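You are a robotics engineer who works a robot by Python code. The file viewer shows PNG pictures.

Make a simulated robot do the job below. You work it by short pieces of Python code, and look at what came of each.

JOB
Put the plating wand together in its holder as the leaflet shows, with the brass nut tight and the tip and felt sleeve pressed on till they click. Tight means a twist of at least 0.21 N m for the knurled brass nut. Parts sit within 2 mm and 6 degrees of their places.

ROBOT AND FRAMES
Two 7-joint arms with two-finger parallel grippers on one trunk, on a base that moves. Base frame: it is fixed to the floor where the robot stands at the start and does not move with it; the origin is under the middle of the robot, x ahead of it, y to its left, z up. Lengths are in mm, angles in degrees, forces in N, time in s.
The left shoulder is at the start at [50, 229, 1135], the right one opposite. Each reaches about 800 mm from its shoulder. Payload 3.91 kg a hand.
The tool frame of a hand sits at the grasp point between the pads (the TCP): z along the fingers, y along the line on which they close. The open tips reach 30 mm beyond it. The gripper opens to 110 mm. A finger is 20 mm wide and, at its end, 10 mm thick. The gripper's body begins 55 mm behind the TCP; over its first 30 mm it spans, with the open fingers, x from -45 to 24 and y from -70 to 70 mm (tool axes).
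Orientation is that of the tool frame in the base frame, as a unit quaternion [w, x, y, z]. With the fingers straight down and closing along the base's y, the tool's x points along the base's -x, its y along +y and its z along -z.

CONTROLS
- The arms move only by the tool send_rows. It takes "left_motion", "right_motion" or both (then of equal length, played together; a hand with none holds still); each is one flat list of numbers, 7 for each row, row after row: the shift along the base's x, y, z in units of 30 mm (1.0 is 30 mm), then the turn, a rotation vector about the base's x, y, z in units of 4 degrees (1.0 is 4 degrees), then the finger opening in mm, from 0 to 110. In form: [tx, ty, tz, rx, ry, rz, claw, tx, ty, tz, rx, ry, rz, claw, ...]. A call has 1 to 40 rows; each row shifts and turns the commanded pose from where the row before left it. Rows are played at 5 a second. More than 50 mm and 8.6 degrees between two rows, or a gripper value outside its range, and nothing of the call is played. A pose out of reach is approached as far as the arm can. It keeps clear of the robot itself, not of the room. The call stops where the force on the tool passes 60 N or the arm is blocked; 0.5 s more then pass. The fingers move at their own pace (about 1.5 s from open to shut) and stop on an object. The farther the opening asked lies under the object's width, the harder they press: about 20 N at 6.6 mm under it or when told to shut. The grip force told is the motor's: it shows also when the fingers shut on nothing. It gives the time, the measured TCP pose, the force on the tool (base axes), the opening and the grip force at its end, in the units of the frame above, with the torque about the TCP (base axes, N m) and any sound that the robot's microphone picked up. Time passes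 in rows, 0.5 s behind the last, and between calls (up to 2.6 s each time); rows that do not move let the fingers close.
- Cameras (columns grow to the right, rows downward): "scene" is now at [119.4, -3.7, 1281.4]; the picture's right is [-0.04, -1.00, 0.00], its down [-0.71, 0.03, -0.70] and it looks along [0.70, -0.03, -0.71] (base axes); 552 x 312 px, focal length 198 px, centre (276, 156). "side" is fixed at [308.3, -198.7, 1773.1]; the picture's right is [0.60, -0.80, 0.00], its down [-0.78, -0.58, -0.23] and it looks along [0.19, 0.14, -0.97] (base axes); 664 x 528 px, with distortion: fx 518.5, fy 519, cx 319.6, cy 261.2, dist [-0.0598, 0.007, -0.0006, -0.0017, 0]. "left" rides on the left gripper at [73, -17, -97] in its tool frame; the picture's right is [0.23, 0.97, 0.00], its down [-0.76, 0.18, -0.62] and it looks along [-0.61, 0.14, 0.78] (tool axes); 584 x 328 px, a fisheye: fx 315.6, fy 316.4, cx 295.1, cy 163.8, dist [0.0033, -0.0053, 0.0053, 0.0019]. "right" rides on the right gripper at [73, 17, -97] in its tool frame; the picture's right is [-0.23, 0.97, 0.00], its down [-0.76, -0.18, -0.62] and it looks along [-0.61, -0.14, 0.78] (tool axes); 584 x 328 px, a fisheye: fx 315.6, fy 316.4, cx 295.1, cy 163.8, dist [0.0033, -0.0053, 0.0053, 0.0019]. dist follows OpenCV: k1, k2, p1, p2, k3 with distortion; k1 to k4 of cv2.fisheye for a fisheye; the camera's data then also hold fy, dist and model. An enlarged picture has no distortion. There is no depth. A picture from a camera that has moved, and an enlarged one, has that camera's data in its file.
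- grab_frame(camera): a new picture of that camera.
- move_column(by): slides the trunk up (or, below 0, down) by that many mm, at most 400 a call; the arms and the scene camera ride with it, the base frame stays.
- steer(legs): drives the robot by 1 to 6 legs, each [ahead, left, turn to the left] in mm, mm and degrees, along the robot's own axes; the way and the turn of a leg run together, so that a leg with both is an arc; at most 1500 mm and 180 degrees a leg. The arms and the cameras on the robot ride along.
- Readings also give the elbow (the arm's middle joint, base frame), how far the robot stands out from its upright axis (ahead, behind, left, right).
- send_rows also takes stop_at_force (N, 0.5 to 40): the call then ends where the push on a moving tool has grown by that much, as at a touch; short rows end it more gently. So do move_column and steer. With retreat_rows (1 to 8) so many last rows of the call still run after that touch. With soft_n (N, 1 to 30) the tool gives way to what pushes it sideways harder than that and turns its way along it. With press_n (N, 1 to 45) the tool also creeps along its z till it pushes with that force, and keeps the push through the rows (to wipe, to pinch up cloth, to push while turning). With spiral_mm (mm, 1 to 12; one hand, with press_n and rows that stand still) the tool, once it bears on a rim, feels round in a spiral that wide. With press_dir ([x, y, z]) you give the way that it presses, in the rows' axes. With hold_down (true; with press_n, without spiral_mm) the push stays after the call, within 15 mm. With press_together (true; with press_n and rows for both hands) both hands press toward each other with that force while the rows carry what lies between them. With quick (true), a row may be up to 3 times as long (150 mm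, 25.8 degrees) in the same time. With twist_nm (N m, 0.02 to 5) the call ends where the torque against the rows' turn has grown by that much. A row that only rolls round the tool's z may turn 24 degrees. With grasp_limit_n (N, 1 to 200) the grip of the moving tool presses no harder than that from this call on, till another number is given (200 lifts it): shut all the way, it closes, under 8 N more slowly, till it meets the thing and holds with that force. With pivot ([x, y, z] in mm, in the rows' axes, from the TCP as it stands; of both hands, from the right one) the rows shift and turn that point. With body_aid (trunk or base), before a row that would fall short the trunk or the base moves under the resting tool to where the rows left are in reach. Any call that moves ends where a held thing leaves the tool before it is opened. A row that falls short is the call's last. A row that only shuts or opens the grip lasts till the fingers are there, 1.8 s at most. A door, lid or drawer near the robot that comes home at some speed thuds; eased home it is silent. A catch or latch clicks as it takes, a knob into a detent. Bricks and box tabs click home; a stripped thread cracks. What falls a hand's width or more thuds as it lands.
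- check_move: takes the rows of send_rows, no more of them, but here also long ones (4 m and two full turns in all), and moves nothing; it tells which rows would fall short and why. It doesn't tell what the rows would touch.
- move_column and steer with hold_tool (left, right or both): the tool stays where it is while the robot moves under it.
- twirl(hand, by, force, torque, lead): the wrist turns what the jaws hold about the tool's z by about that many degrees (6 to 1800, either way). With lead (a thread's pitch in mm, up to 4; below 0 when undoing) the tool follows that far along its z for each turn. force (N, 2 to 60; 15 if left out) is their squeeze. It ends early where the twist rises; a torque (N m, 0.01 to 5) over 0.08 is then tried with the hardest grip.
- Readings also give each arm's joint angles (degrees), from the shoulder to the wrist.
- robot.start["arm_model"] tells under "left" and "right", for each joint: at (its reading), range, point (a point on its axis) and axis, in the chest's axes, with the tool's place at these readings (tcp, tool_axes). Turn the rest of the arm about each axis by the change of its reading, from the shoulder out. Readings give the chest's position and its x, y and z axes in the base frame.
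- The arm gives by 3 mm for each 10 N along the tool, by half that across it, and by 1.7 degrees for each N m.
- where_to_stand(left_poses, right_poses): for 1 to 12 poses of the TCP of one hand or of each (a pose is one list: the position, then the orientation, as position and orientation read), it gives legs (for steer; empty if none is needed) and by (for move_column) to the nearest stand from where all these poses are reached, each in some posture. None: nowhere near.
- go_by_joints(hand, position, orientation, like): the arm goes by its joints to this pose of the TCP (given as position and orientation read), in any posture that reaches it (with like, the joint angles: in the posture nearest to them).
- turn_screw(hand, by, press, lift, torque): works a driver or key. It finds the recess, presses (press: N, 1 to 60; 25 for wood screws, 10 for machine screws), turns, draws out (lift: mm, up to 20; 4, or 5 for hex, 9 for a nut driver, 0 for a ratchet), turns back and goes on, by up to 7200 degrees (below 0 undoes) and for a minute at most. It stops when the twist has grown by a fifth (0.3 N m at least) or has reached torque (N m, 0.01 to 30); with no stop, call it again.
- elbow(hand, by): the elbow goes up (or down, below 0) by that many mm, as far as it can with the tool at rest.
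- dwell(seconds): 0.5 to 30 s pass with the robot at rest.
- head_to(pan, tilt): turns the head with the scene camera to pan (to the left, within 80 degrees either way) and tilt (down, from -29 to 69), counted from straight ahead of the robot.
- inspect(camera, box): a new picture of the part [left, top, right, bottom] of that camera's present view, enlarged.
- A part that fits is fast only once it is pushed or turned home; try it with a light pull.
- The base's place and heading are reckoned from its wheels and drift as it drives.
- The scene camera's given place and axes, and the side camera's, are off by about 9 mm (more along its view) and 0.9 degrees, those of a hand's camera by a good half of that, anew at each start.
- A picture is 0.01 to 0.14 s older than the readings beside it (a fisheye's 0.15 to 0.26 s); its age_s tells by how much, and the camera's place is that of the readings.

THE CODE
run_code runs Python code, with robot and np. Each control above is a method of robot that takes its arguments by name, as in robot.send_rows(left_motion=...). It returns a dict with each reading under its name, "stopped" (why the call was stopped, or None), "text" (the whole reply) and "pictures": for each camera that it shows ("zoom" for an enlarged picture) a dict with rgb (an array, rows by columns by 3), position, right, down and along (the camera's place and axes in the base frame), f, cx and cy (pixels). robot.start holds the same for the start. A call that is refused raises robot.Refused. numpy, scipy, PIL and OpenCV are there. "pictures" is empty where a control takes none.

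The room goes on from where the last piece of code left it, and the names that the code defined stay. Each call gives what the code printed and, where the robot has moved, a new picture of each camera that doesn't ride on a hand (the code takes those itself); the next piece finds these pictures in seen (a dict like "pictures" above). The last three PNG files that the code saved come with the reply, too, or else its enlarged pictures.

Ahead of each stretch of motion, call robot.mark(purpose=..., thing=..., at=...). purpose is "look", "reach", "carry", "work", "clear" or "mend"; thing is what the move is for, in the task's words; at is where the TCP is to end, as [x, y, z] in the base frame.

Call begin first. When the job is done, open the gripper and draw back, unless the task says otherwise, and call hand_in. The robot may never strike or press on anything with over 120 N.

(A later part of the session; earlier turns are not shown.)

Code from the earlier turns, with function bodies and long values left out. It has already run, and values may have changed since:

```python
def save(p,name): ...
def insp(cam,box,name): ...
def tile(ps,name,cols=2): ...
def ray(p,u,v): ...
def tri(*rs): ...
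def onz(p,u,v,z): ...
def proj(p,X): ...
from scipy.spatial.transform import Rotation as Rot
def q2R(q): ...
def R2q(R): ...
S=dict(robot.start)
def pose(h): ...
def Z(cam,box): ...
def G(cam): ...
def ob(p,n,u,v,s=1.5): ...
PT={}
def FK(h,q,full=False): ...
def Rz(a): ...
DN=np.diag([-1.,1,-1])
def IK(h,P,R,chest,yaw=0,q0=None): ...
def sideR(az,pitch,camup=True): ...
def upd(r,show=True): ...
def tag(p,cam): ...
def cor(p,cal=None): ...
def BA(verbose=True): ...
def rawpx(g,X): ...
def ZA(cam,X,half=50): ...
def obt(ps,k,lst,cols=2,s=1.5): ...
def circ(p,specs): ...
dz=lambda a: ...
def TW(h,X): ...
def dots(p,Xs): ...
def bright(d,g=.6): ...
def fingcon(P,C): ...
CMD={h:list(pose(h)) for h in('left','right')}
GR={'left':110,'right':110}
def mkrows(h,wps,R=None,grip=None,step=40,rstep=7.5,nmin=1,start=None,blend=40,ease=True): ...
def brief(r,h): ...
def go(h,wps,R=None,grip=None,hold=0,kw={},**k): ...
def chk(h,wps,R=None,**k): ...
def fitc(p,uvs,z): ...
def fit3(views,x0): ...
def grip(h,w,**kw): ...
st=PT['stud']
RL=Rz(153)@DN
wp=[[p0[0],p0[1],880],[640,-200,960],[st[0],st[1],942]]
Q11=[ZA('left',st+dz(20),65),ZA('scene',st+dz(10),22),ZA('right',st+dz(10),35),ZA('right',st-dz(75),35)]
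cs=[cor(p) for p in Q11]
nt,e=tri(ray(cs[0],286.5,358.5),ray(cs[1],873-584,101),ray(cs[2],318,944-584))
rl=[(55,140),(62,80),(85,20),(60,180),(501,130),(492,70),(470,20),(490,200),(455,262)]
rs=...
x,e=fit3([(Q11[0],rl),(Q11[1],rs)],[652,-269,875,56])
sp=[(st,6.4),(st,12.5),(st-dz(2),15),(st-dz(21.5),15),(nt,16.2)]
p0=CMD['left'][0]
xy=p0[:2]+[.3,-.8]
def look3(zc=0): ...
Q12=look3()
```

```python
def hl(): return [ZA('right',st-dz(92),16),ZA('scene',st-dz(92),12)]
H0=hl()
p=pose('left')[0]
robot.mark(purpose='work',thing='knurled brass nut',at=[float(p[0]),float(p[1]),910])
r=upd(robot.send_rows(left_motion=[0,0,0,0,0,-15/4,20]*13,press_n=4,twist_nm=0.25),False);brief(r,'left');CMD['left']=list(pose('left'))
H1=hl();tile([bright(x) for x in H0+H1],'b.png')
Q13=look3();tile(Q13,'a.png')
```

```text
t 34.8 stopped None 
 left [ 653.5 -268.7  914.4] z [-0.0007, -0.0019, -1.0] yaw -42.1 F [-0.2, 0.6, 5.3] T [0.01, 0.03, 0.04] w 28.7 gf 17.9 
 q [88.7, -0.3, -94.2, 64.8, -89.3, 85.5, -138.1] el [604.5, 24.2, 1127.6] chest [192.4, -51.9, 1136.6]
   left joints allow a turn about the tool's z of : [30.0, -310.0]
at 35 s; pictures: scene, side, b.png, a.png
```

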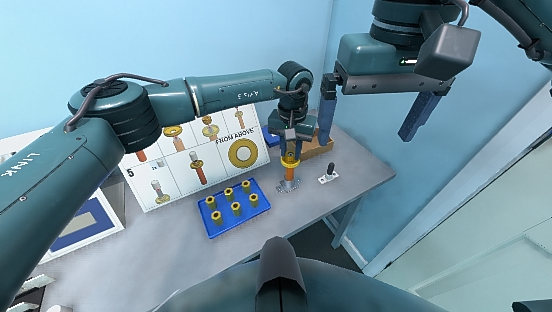

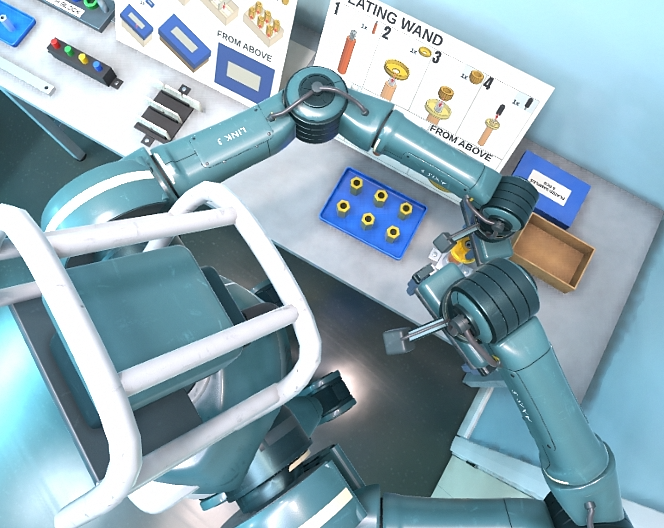

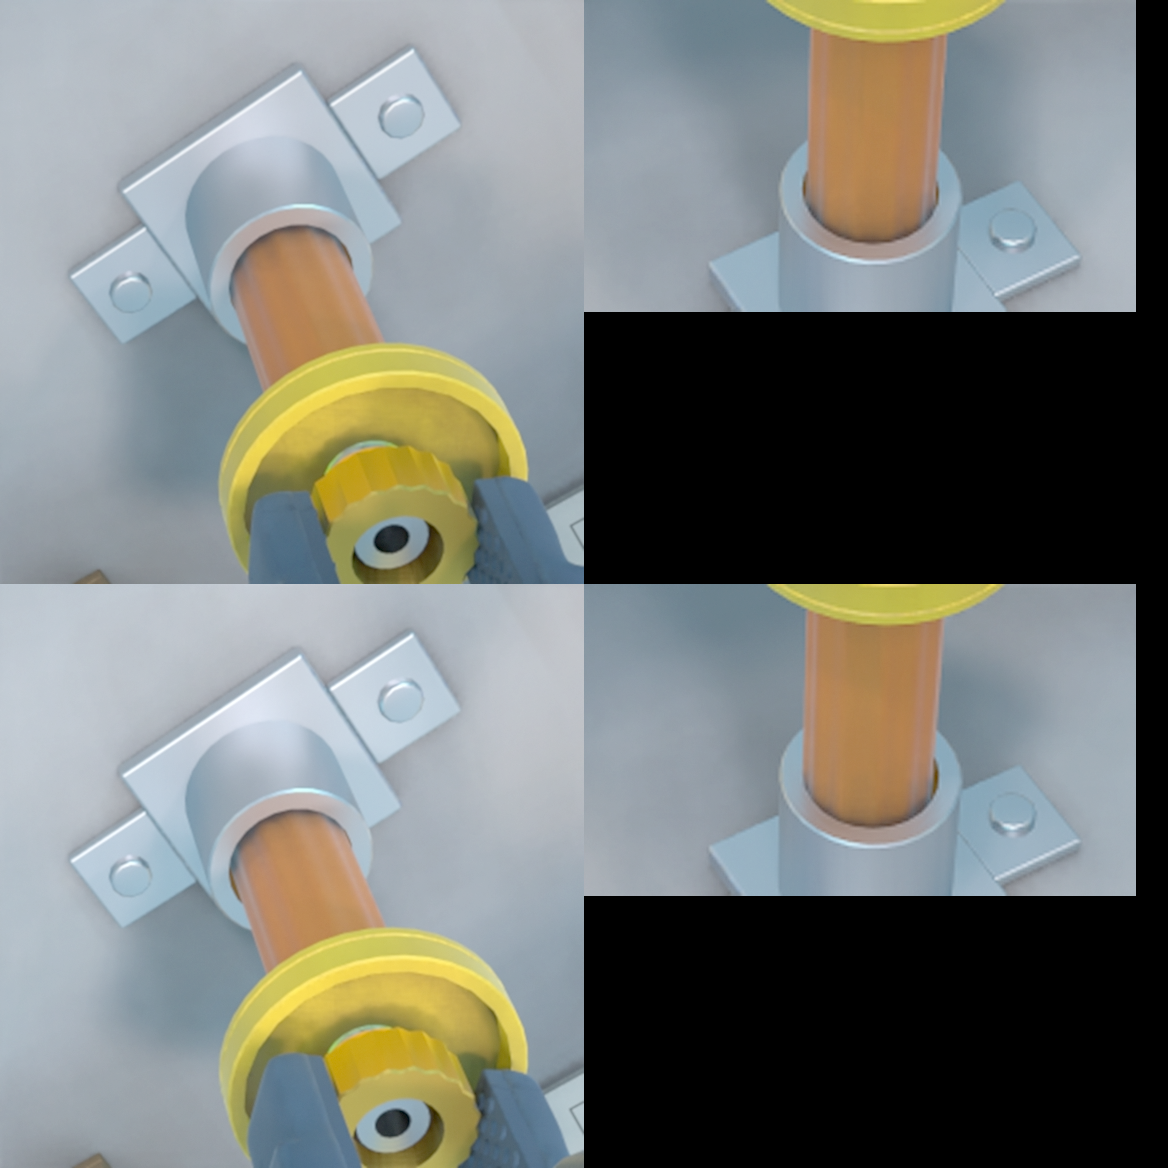

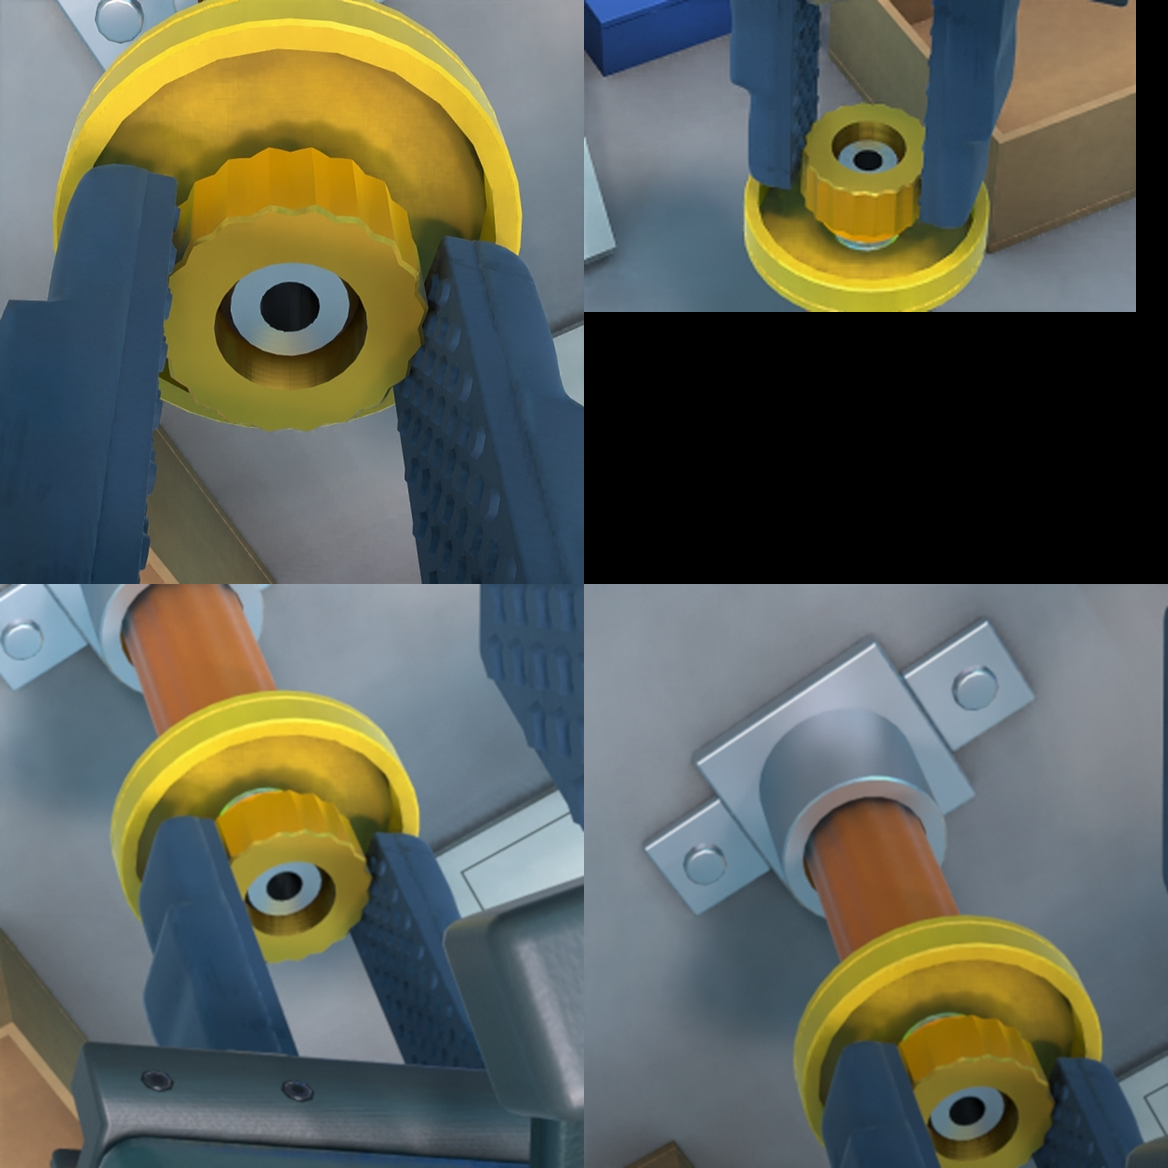

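```python
chest=np.array(S['chest position']);yaw=-18.95
RS=sideR(12,8);hc=np.array([651.8,-269.7,824.])
pre=hc-RS[:,2]*65
q0=np.array(S['right_joint angles']);q1,e,el=IK('right',pre,RS,chest,yaw,[20,35,-55,100,-88,-14,-59]);print(q1,e,el)
print(IK('right',hc-RS[:,2]*8,RS,chest,yaw,q1))
for t in np.linspace(0,1,11):
    T,TR,pts=FK('right',q0+(q1-q0)*t,True);W=lambda x:Rz(yaw)@x+chest
    print(round(t,1),W(T).round(0),'z',(Rz(yaw)@TR)[:,2],'cam',W(T+TR@[73,17,-97]).round(0),'el',W(pts[3]).round(0),'wr',W(pts[5]).round(0))
CMD['right']=list(pose('right'))
print(Rot.from_matrix(RS@CMD['right'][1].T).as_rotvec(degrees=True))
chk('right',[[500,-295,900],pre],RS,grip=50,blend=80)
```

```text
[ 19.  45. -64. 113. -53. -30. -86.] 0.0 [ 178. -509.  922.]
(array([ 29.,  38., -69., 103., -50., -29., -85.]), np.float64(0.0), array([ 230., -493.,  916.]))
0.0 [ 456. -285. 1123.] z [ 0.  0. -1.] cam [ 393. -246. 1220.] el [ 350. -531. 1176.] wr [ 456. -286. 1313.]
0.1 [ 468. -243. 1092.] z [-0.06  0.29 -0.95] cam [ 413. -231. 1201.] el [ 350. -535. 1141.] wr [ 480. -298. 1273.]
0.2 [ 480. -204. 1072.] z [-0.09  0.55 -0.83] cam [ 433. -220. 1184.] el [ 345. -537. 1107.] wr [ 498. -309. 1230.]
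0.3 [ 497. -173. 1060.] z [-0.07  0.76 -0.65] cam [ 455. -213. 1168.] el [ 335. -537. 1074.] wr [ 510. -318. 1183.]
0.4 [ 519. -154. 1051.] z [ 0.02  0.9  -0.44] cam [ 477. -213. 1150.] el [ 322. -536. 1043.] wr [ 515. -325. 1134.]
0.5 [ 545. -148. 1039.] z [ 0.17  0.96 -0.24] cam [ 500. -219. 1127.] el [ 305. -534. 1014.] wr [ 514. -330. 1084.]
0.6 [ 573. -155. 1019.] z [ 0.36  0.93 -0.08] cam [ 519. -232. 1098.] el [ 284. -530.  988.] wr [ 505. -332. 1034.]
0.7 [ 597. -175.  987.] z [0.56 0.83 0.01] cam [ 533. -250. 1060.] el [ 261. -526.  965.] wr [ 490. -332.  985.]
0.8 [ 611. -205.  943.] z [0.75 0.66 0.02] cam [ 537. -271. 1016.] el [ 235. -520.  946.] wr [ 468. -330.  939.]
0.9 [ 609. -242.  889.] z [ 0.9   0.44 -0.03] cam [ 530. -294.  966.] el [ 207. -514.  931.] wr [ 439. -326.  895.]
1.0 [ 588. -283.  829.] z [ 0.97  0.2  -0.14] cam [ 508. -317.  915.] el [ 178. -507.  920.] wr [ 404. -320.  856.]
[ 104.74   -6.29 -116.32]
every row is in reach
at 35 s; pictures: scene, side
```

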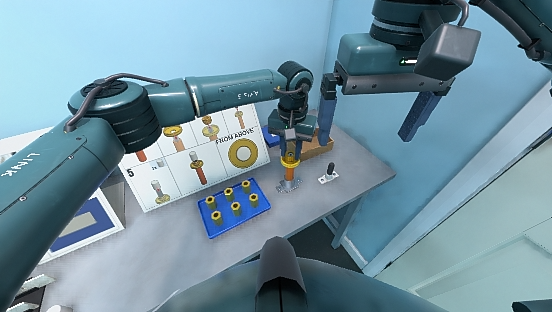

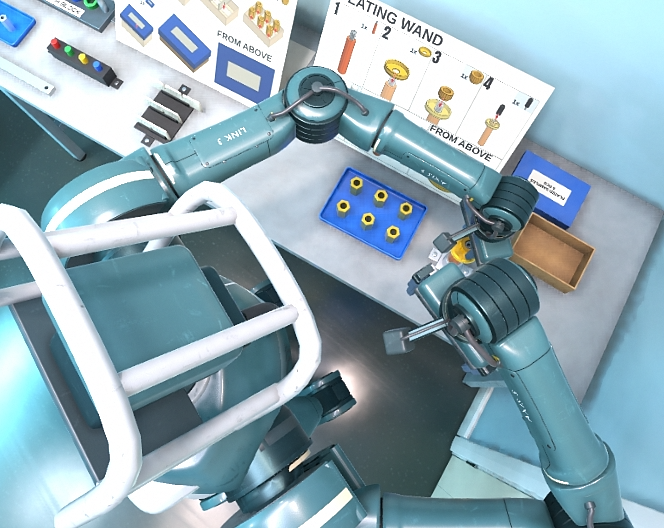

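```python
def gpts(w=60):
    P=[]
    for x in(-45,-10,24):
        for y in np.linspace(-70,70,7):
            for z in(-55,-85,-105):P.append([x,y,z])
    for s in(-1,1):
        for z in(-50,-25,0,30):
            for x in(-12,12):
                for y in(w/2,w/2+15):P.append([x,s*y,z])
    for a in np.linspace(0,2*np.pi,8,endpoint=False):
        for z in(-130,-160,-190,-220):P.append([48*np.cos(a),48*np.sin(a),z])
    return np.array(P,float)
def hpts(h,p,R,w=60):
    c=np.array([78,17 if h=='right' else -17,-103])
    P=np.vstack([gpts(w)]+[c+[a,b,d] for a in(-22,22) for b in(-22,22) for d in(-22,22)])
    return p+P@R.T
def wristpath(p0,R0,p1,R1,bulge,n,tw=lambda t:t):
    w0=p0-190*R0[:,2];w1=p1-190*R1[:,2];rv=Rot.from_matrix(R1@R0.T).as_rotvec()
    out=[]
    for t in np.linspace(0,1,n+1):
        t=.7*t+.3*(1-np.cos(np.pi*t))/2
        R=Rot.from_rotvec(rv*tw(t)).as_matrix()@R0;w=w0+(w1-w0)*t+np.array(bulge)*4*t*(1-t)
        out.append((w+190*R[:,2],R))
    return out
def p2rows(path,g):
    rows=[]
    for (a,A),(b,B) in zip(path[:-1],path[1:]): rows+=list((b-a)/30)+list(Rot.from_matrix(B@A.T).as_rotvec(degrees=True)/4)+[g]
    return [float(x) for x in rows]
from scipy.spatial.distance import cdist
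LP=hpts('left',*pose('left'),30)
path=wristpath(*CMD['right'],pre,RS,[-15,-50,-30],24)
for p,R in path[::2]:
    P=hpts('right',p,R,70)
    print(p.round(0),'dL',cdist(P,LP).min().round(0),'zmin',P[:,2].min().round(0),'trunk',np.linalg.norm(P[:,:2]-chest[:2],axis=1).min().round(0),'h6',cdist(P,[PT['h6'],PT['tip']]).min(0).round(0))
rowsR=p2rows(path,50)
print(robot.check_move(right_motion=rowsR)['text'])
```

```text
[ 457. -286. 1122.] dL 87.0 zmin 1091.0 trunk 246.0 h6 [344. 331.]
[ 453. -279. 1087.] dL 71.0 zmin 1051.0 trunk 244.0 h6 [316. 308.]
[ 452. -269. 1052.] dL 62.0 zmin 1010.0 trunk 247.0 h6 [286. 287.]
[ 456. -258. 1017.] dL 52.0 zmin 970.0 trunk 249.0 h6 [256. 272.]
[ 466. -247.  985.] dL 41.0 zmin 934.0 trunk 253.0 h6 [226. 260.]
[ 480. -239.  957.] dL 32.0 zmin 905.0 trunk 265.0 h6 [199. 236.]
[ 499. -235.  934.] dL 32.0 zmin 882.0 trunk 284.0 h6 [176. 204.]
[ 519. -235.  913.] dL 43.0 zmin 864.0 trunk 295.0 h6 [156. 168.]
[ 540. -241.  896.] dL 39.0 zmin 851.0 trunk 299.0 h6 [129. 136.]
[ 557. -250.  879.] dL 17.0 zmin 832.0 trunk 307.0 h6 [107. 110.]
[ 572. -261.  863.] dL 8.0 zmin 817.0 trunk 308.0 h6 [93. 94.]
[ 582. -273.  848.] dL 29.0 zmin 806.0 trunk 297.0 h6 [89. 90.]
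[ 589. -283.  833.] dL 48.0 zmin 796.0 trunk 288.0 h6 [91. 78.]
every row is in reach
at 35 s; pictures: scene, side
```

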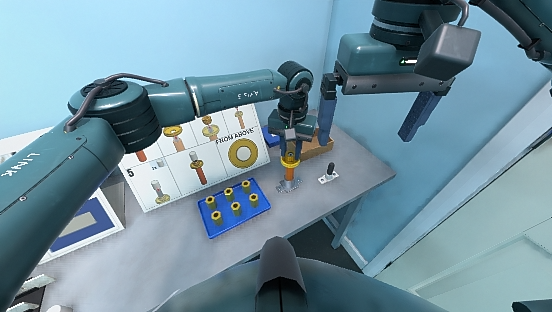

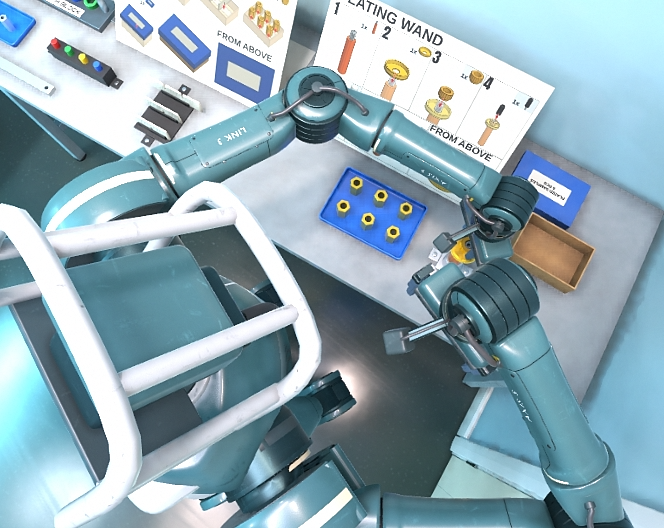

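```python
pre=hc-RS[:,2]*75
N=26
path=wristpath(*CMD['right'],pre,RS,[-35,-55,-40],N)
pL,RLn=pose('left')
turn=np.zeros(N);turn[0:14]=[10]+[20]*12+[10]
cum=np.concatenate([[0],np.cumsum(turn)])
for i,(p,R) in list(enumerate(path))[::2]:
    P=hpts('right',p,R,70);LP=hpts('left',pL,Rz(cum[i])@RLn,38)
    print(p.round(0),'dL',cdist(P,LP).min().round(0),'zmin',P[:,2].min().round(0),'trunk',np.linalg.norm(P[:,:2]-chest[:2],axis=1).min().round(0),'wr',(p-190*R[:,2]).round(0))
P=hpts('right',hc-RS[:,2]*10,RS,26)
print('final',[cdist(P,hpts('left',pL-dz(4),Rz(a)@RLn,38)).min().round(0) for a in range(0,360,30)])
rowsR=p2rows(path,50);rowsL=[float(x) for a in turn for x in[0,0,0,0,0,a/4,37]]
print(robot.check_move(right_motion=rowsR,left_motion=rowsL)['text'])
```

```text
[ 457. -286. 1122.] dL 87.0 zmin 1091.0 trunk 246.0 wr [ 457. -287. 1312.]
[ 448. -281. 1088.] dL 79.0 zmin 1052.0 trunk 242.0 wr [ 446. -301. 1277.]
[ 442. -273. 1053.] dL 93.0 zmin 1012.0 trunk 240.0 wr [ 434. -316. 1238.]
[ 440. -264. 1019.] dL 92.0 zmin 973.0 trunk 241.0 wr [ 422. -329. 1196.]
[ 443. -255.  987.] dL 73.0 zmin 937.0 trunk 240.0 wr [ 411. -342. 1153.]
[ 452. -247.  959.] dL 62.0 zmin 907.0 trunk 246.0 wr [ 402. -352. 1109.]
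[ 466. -242.  935.] dL 86.0 zmin 882.0 trunk 258.0 wr [ 394. -358. 1067.]
[ 483. -240.  915.] dL 57.0 zmin 864.0 trunk 277.0 wr [ 389. -362. 1026.]
[ 503. -243.  898.] dL 54.0 zmin 851.0 trunk 283.0 wr [ 385. -362.  989.]
[ 522. -249.  883.] dL 47.0 zmin 838.0 trunk 288.0 wr [ 384. -358.  955.]
[ 541. -258.  870.] dL 39.0 zmin 823.0 trunk 297.0 wr [ 385. -352.  925.]
[ 556. -267.  857.] dL 42.0 zmin 812.0 trunk 300.0 wr [ 388. -344.  900.]
[ 569. -277.  846.] dL 52.0 zmin 804.0 trunk 291.0 wr [ 391. -334.  878.]
[ 579. -285.  834.] dL 47.0 zmin 798.0 trunk 284.0 wr [ 395. -324.  861.]
final [np.float64(36.0), np.float64(41.0), np.float64(44.0), np.float64(41.0), np.float64(30.0), np.float64(31.0), np.float64(31.0), np.float64(31.0), np.float64(44.0), np.float64(34.0), np.float64(35.0), np.float64(33.0)]
every row is in reach
at 35 s; pictures: scene, side
```

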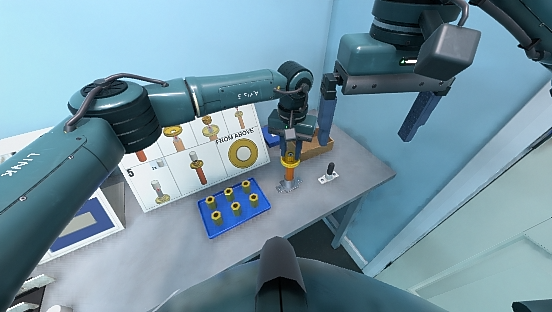

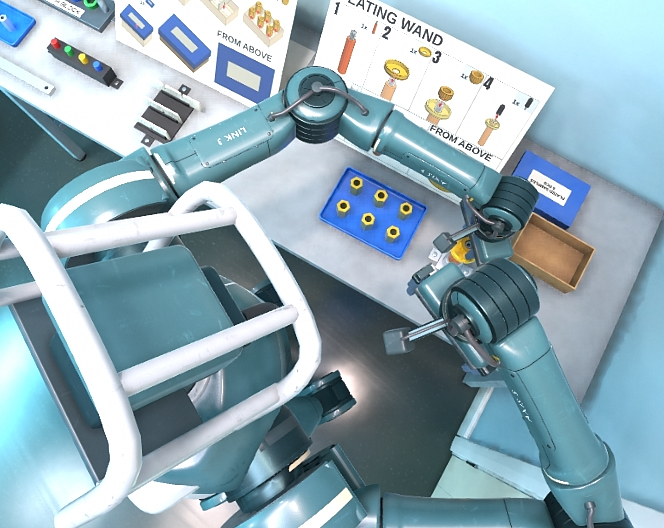

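```python
robot.mark(purpose='reach',thing='wand handle, to hold it against the nut\'s twist',at=[float(v) for v in hc-RS[:,2]*10])
grip('left',37)
r=upd(robot.send_rows(right_motion=rowsR+[0,0,0,0,0,0,50],left_motion=rowsL+[0,0,0,0,0,0,37]),False);brief(r,'left');brief(r,'right')
GR['right']=50;CMD['right']=[pre,RS];CMD['left']=list(pose('left'))
Q14=[ZA('right',hc+dz(20),110),G('right'),ZA('left',st,70),ZA('scene',hc,50)]
sp=[(st,6.4),([*hc[:2],790],36),([*hc[:2],824],26),([*hc[:2],866],56)]
tile([circ(Q14[0],sp)]+Q14[1:],'a.png')
```

```text
t 35.8 stopped None 
 left [ 653.5 -268.6  914.4] z [-0.0033, -0.003, -1.0] yaw -42.2 F [0.0, 0.3, 0.2] T [0.01, 0.0, 0.05] w 36.7 gf 0.0 
 q [88.7, -0.2, -94.2, 64.9, -89.3, 85.5, -138.2] el [604.5, 24.2, 1127.6] chest [192.7, -52.0, 1136.6]
   left_mean force : [0.08, -0.16, -0.32]
   right_mean force : [0.1, 0.18, 0.16]
   left joints allow a turn about the tool's z of : [30.0, -310.0]
t 41.6 stopped None 
 left [ 651.9 -270.1  912. ] z [0.0019, -0.0057, -1.0] yaw -142.3 F [0.2, -1.2, -0.2] T [0.01, 0.02, -0.01] w 36.7 gf 0.0 
 q [89.0, -0.3, -94.9, 65.0, -89.0, 84.9, 122.0] el [600.8, 23.1, 1129.4] chest [192.6, -52.1, 1136.5]
   left joints allow a turn about the tool's z of : [290.0, -50.0]
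   right joints allow a turn about the tool's z of : [60.0, -170.0]
t 41.6 stopped None 
 right [ 580.4 -286.9  834.5] z [0.9687, 0.2067, -0.1376] yaw -168.1 F [1.0, 0.0, 0.1] T [-0.01, -0.01, -0.02] w 50.2 gf 0.0 
 q [-12.6, 16.1, -18.8, 115.5, -144.3, 17.4, -24.9] el [96.8, -342.5, 838.4] chest [192.6, -52.1, 1136.5]
   left joints allow a turn about the tool's z of : [290.0, -50.0]
   right joints allow a turn about the tool's z of : [60.0, -170.0]
at 42 s; pictures: scene, side, a.png
```

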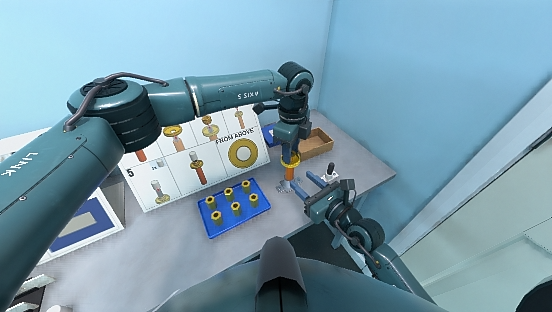

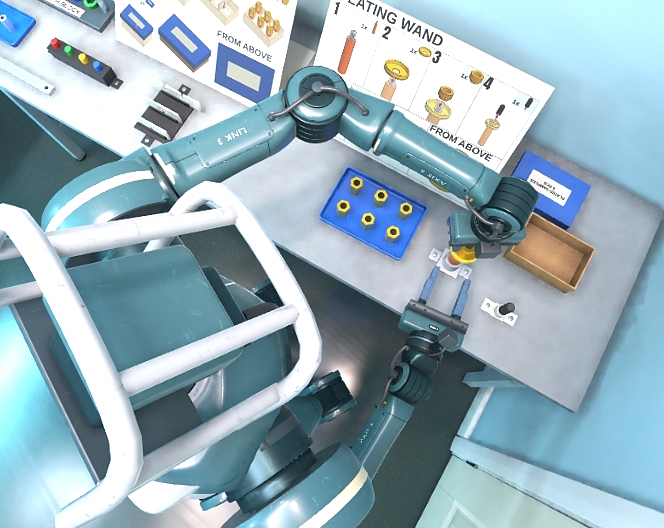

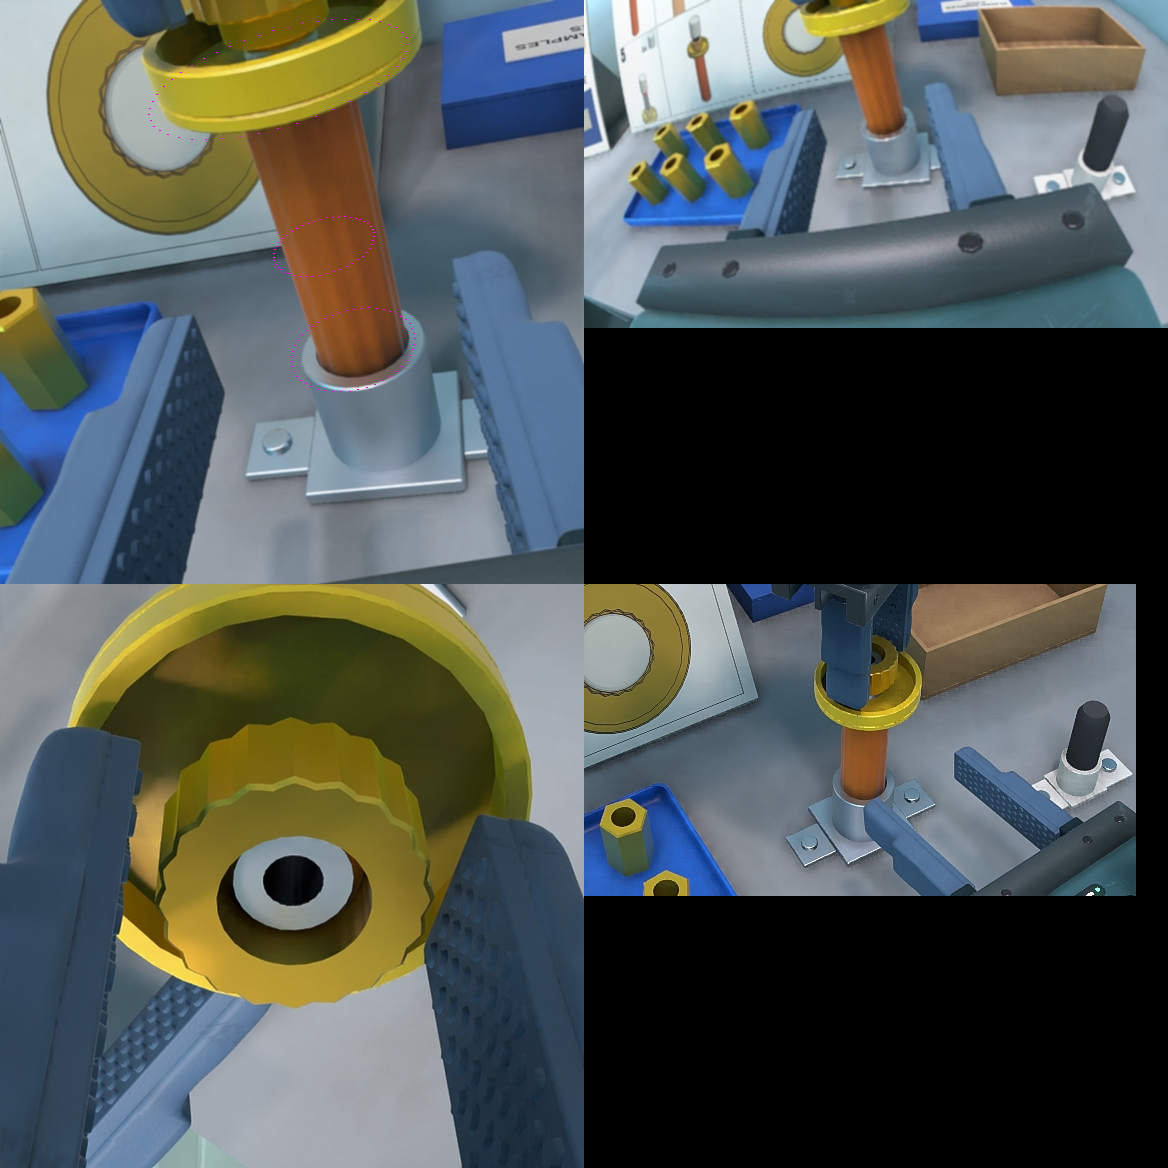

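```python
q=cor(Q14[0]);pr,Rr=pose('right')
def lateral(q,e1,e2,X,axis):
    d=(ray(q,*e1)[1]+ray(q,*e2)[1]);o=q['position']
    f=np.cross(axis,[0,0,1]);t=((X-o)@f)/(d@f);return o+t*d
hx=lateral(q,(281,255),(385,235),hc,RS[:,1]);print(hx,'holder',lateral(q,(302,360),(426,338),hc,RS[:,1]))
lat=(hx-pr)@RS[:,1];print('lateral in tool',lat,(hc-pre)@RS[:,1])
tgt=hc-RS[:,2]*10+RS[:,1]*np.clip(lat,-2,2)*0.8
r=go('right',[tgt],step=20,hold=1)
Q15=[ZA('right',hc,90),ZA('scene',hc,30),ZA('side',hc,35),ZA('left',st,70)]
tile(Q15,'a.png')
```

```text
[ 652.28 -271.95  823.34] holder [ 652.44 -272.71  788.5 ]
lateral in tool 0.32078647670981975 2.755576337080582e-14
t 43.1 stopped None 
 right [ 643.4 -272.5  825.9] z [0.9691, 0.2066, -0.1351] yaw -166.8 F [1.0, -0.7, 0.3] T [0.0, -0.02, 0.02] w 50.2 gf 0.1 
 q [-1.9, 9.5, -21.3, 103.8, -145.3, 18.1, -26.5] el [159.9, -329.3, 827.5] chest [192.6, -52.0, 1136.5]
   right joints allow a turn about the tool's z of : [40.0, -170.0]
at 43 s; pictures: scene, side, a.png
```

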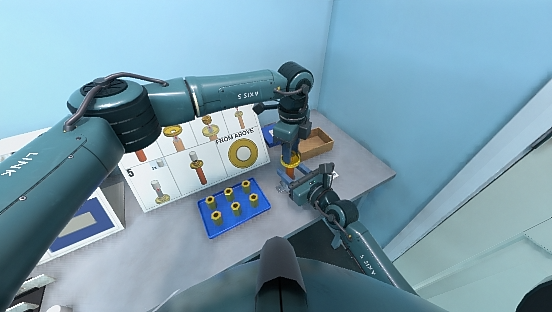

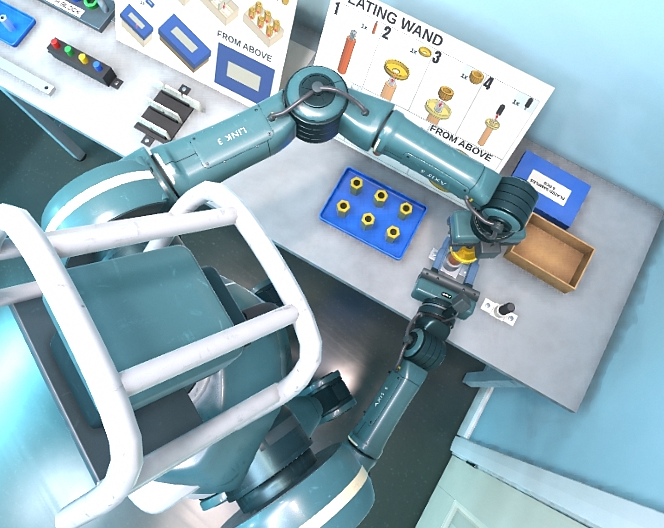

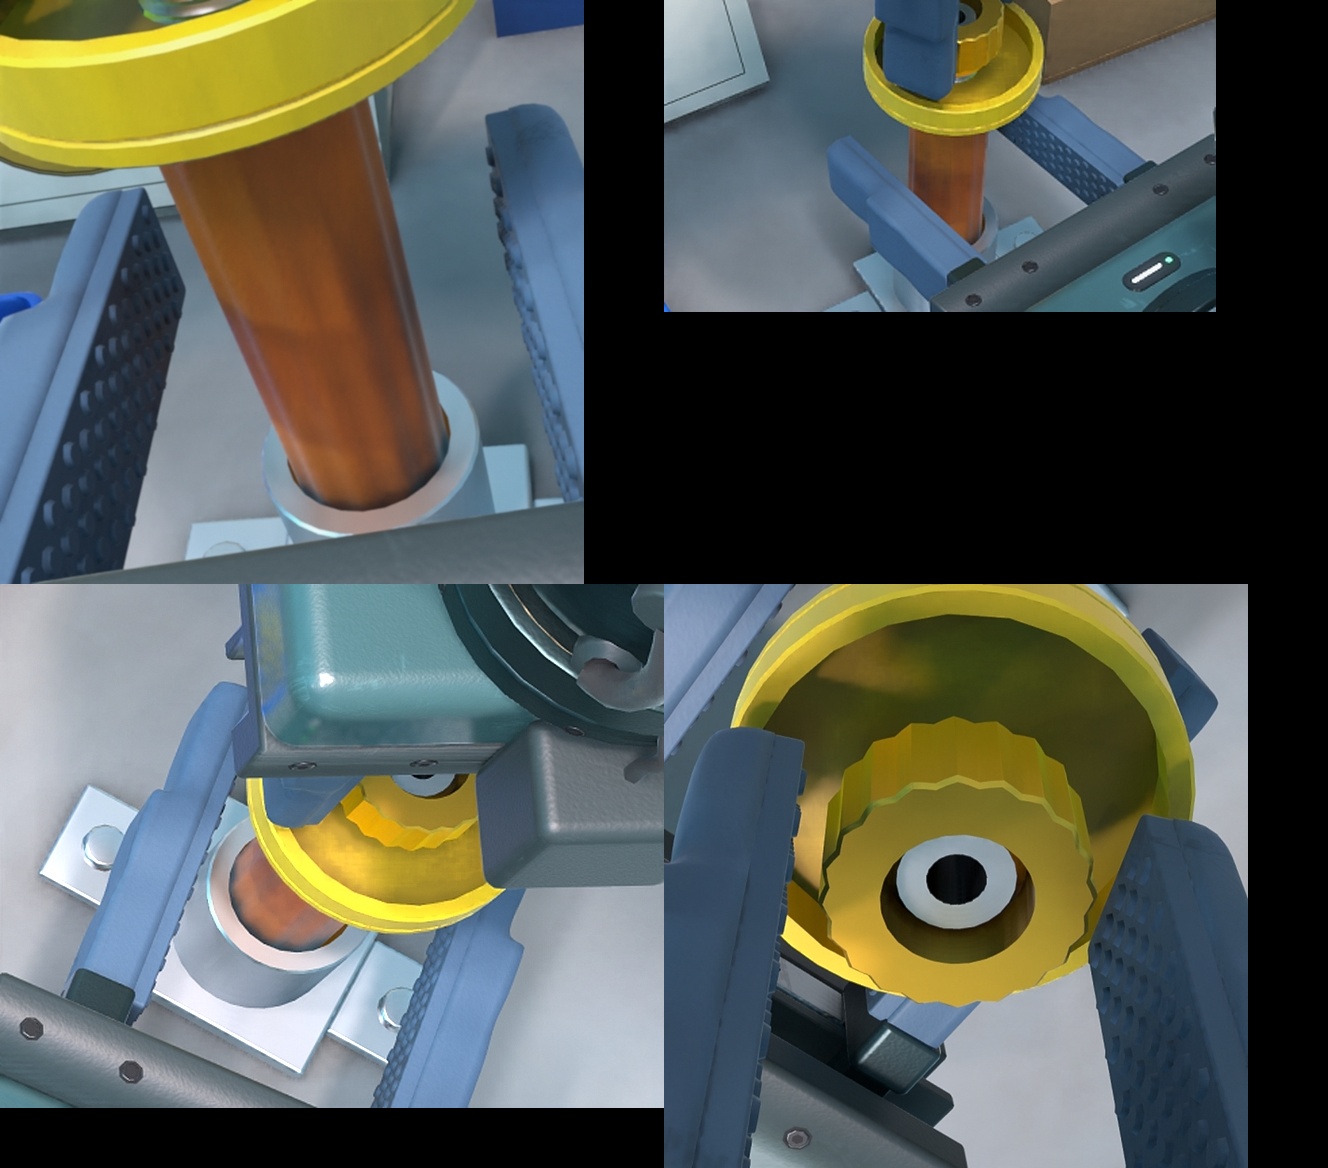

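```python
q=cor(Q15[0]);pr,Rr=pose('right')
hx=lateral(q,(227,320),(405,270),hc,RS[:,1]);lat=(hx-pr)@RS[:,1];print(hx,lat)
if abs(lat)<1.3:
    grip('right',0)
    Q16=[ZA('right',hc,90),ZA('left',st,70)]
    tile(Q16,'a.png')
```

```text
[ 652.28 -271.95  824.26] 1.3074589187629473
at 43 s; pictures: none, as the robot has not moved
```

```python
r=go('right',[CMD['right'][0]+RS[:,1]*1.2],grip=0,hold=4)
Q16=[ZA('right',hc,90),ZA('left',st,70)]
tile(Q16,'a.png')
```

```text
t 44.2 stopped None 
 right [ 643.2 -274.7  826.8] z [0.9681, 0.2094, -0.1376] yaw -168.0 F [-2.7, 1.5, 0.9] T [0.01, 0.07, 0.0] w 25.3 gf 20.0 
 q [-1.9, 9.8, -21.2, 103.9, -145.0, 18.3, -26.4] el [159.1, -332.4, 828.5] chest [192.4, -51.9, 1136.5]
   left_mean force : [-0.05, 0.09, -0.16]
   right_mean force : [-1.3, 1.28, 0.3]
   right joints allow a turn about the tool's z of : [40.0, -170.0]
at 44 s; pictures: scene, side, a.png
```

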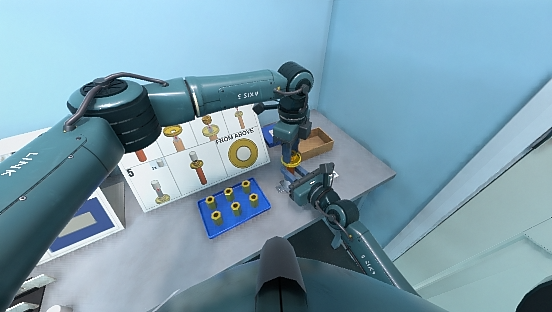

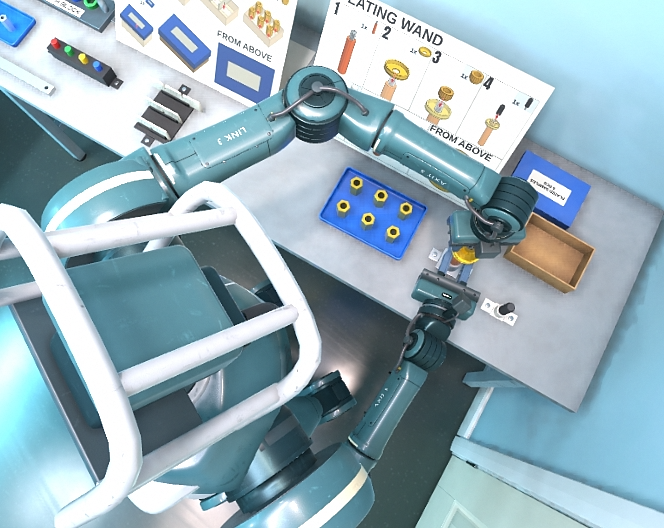

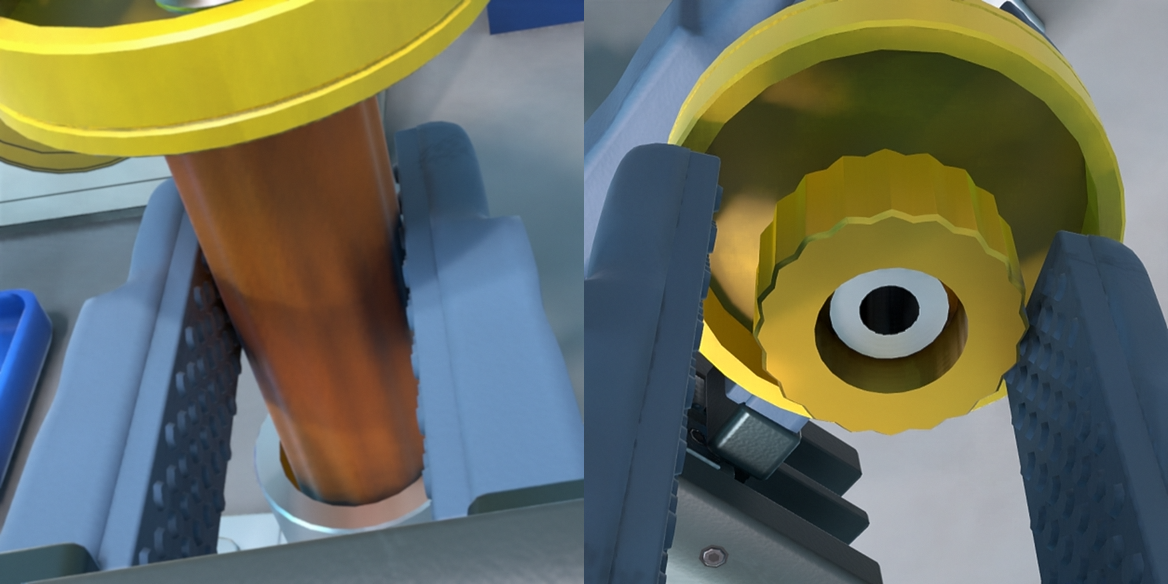

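```python
q=cor(Q16[1]);pl,Rl=pose('left')
nn=onz(q,891.5-584,330,pl[2]-19.5);off=nn[:2]-pl[:2];print(nn,off)
print('ref offsets', [ (p['tR'].T@(onz(cor(p),u,v,p['tp'][2]-21)-p['tp'])) for p,u,v in[(Q12[0],286,317),(Q13[0],291,325.5)]])
robot.mark(purpose='work',thing='knurled brass nut',at=[float(nn[0]),float(nn[1]),909])
r=go('left',[CMD['left'][0]+[off[0],off[1],.8]],grip=0,hold=3)
def both(r): brief(r,'left');print(' right F',r['right_force'],r['right_wrist_torque'],r['right_position'])
def stroke(n,a=20,tw=0.15):
    r=upd(robot.send_rows(left_motion=[0,0,-1.5*a/360/30,0,0,-a/4,0]*n,twist_nm=tw),False);both(r);CMD['left']=list(pose('left'));return r
r=stroke(14)
Q17=[ZA('right',st-dz(25),90),ZA('left',st,70),ZA('scene',st,22)]
tile(Q17,'a.png')
```

```text
[ 651.78 -272.93  892.6 ] [-0.02 -3.03]
ref offsets [array([-1.56, -0.35, 20.99]), array([-0.23, -1.48, 21.  ])]
t 45.1 stopped None 
 left [ 651.6 -271.   912.6] z [0.0038, 0.0013, -1.0] yaw -142.1 F [1.1, 2.9, 0.1] T [0.06, 0.0, 0.0] w 29.1 gf 19.3 
 q [89.0, -0.9, -94.9, 64.0, -89.0, 85.1, 121.7] el [601.3, 21.6, 1127.2] chest [192.5, -51.8, 1136.5]
   left_mean force : [2.06, 2.04, 0.17]
   right_mean force : [-2.9, 1.27, 0.0]
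   left joints allow a turn about the tool's z of : [290.0, -50.0]
t 48.3 stopped None 
 left [ 651.6 -272.9  911.8] z [-0.0041, 0.0048, -1.0] yaw -62.3 F [-1.2, 2.7, -0.3] T [0.02, 0.06, 0.03] w 29.0 gf 20.3 
 q [88.2, -1.1, -94.0, 63.4, -89.6, 86.0, -158.7] el [603.5, 21.8, 1121.1] chest [192.5, -51.8, 1136.5]
   left joints allow a turn about the tool's z of : [10.0, -330.0]
 right F [-1.6, 0.8, 0.3] [0.36, 0.09, -0.06] [643.1, -274.8, 826.8]
at 48 s; pictures: scene, side, a.png
```

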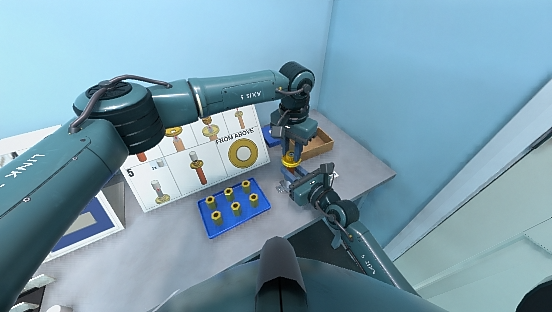

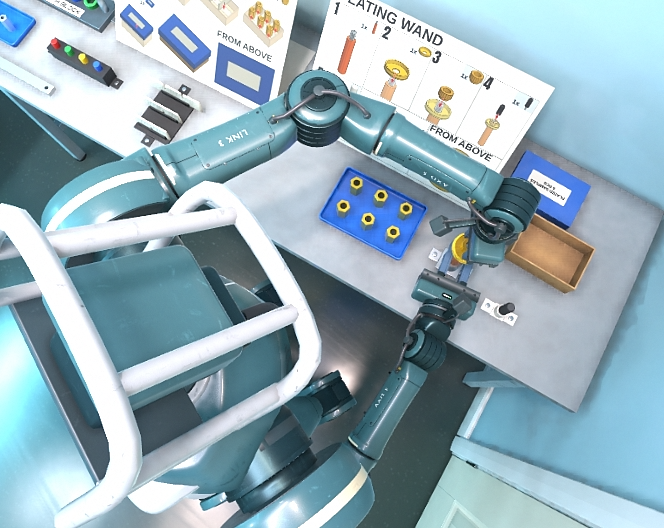

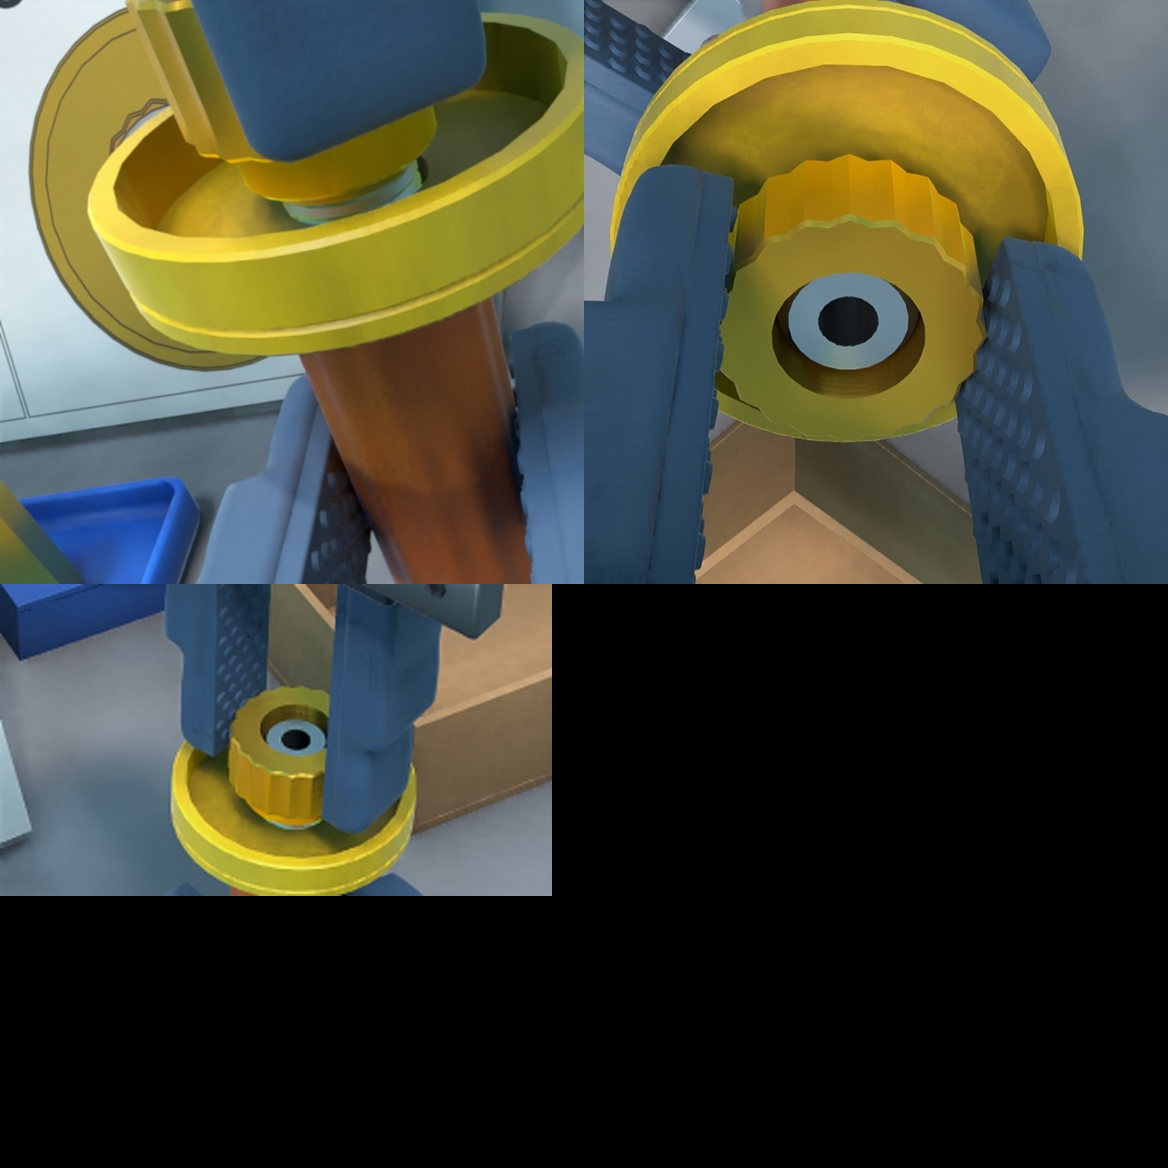

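```python
def rewind(deg,shift=(0,0,0)):
    grip('left',37);n=int(np.ceil(deg/23))
    rows=[]
    if any(shift): rows+=[shift[0]/30,shift[1]/30,shift[2]/30,0,0,2,37];deg-=8
    rows+=[0,0,0,0,0,deg/n/4,37]*n
    r=upd(robot.send_rows(left_motion=rows),False)
    if r['stopped']: raise Exception(r['stopped'])
    grip('left',0)
rewind(320,(0,.7,0))
r=stroke(16)
Q18=[ZA('right',st-dz(25),90),ZA('left',st,70),ZA('scene',st,22)]
tile(Q18,'a.png')
```

```text
t 48.9 stopped None 
 left [ 651.7 -273.4  912.4] z [0.0027, 0.0007, -1.0] yaw -62.3 F [0.1, 0.5, 0.2] T [-0.01, 0.01, 0.0] w 36.9 gf 0.1 
 q [88.3, -1.2, -94.1, 63.6, -89.9, 85.6, -158.6] el [603.5, 21.8, 1121.1] chest [192.5, -51.9, 1136.5]
   left_mean force : [0.12, 1.25, -0.32]
   right_mean force : [-2.61, 1.77, 0.49]
   left joints allow a turn about the tool's z of : [10.0, -330.0]
t 52.9 stopped None 
 left [ 651.9 -272.4  911.5] z [0.0022, -0.0059, -1.0] yaw -101.9 F [1.1, 0.7, -0.4] T [-0.01, -0.06, 0.05] w 29.1 gf 19.1 
 q [88.8, -0.8, -95.2, 64.4, -89.0, 84.5, 162.2] el [601.0, 25.1, 1126.0] chest [194.0, -52.8, 1137.0]
   left_mean force : [0.99, -0.42, -0.17]
   right_mean force : [-3.08, 2.65, -0.13]
   left joints allow a turn about the tool's z of : [330.0, -10.0]
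t 56.5 stopped None 
 left [ 651.7 -272.8  910.7] z [0.001, 0.0017, -1.0] yaw -62.0 F [0.8, 0.1, 2.5] T [0.03, 0.02, -0.01] w 29.1 gf 19.9 
 q [88.0, -1.1, -94.2, 63.4, -89.8, 85.5, -158.5] el [599.4, 22.1, 1123.4] chest [193.8, -52.7, 1137.0]
   left joints allow a turn about the tool's z of : [10.0, -330.0]
 right F [-2.8, 3.1, -0.2] [0.0, -0.07, 0.01] [643.0, -274.4, 826.7]
at 57 s; pictures: scene, side, a.png
```

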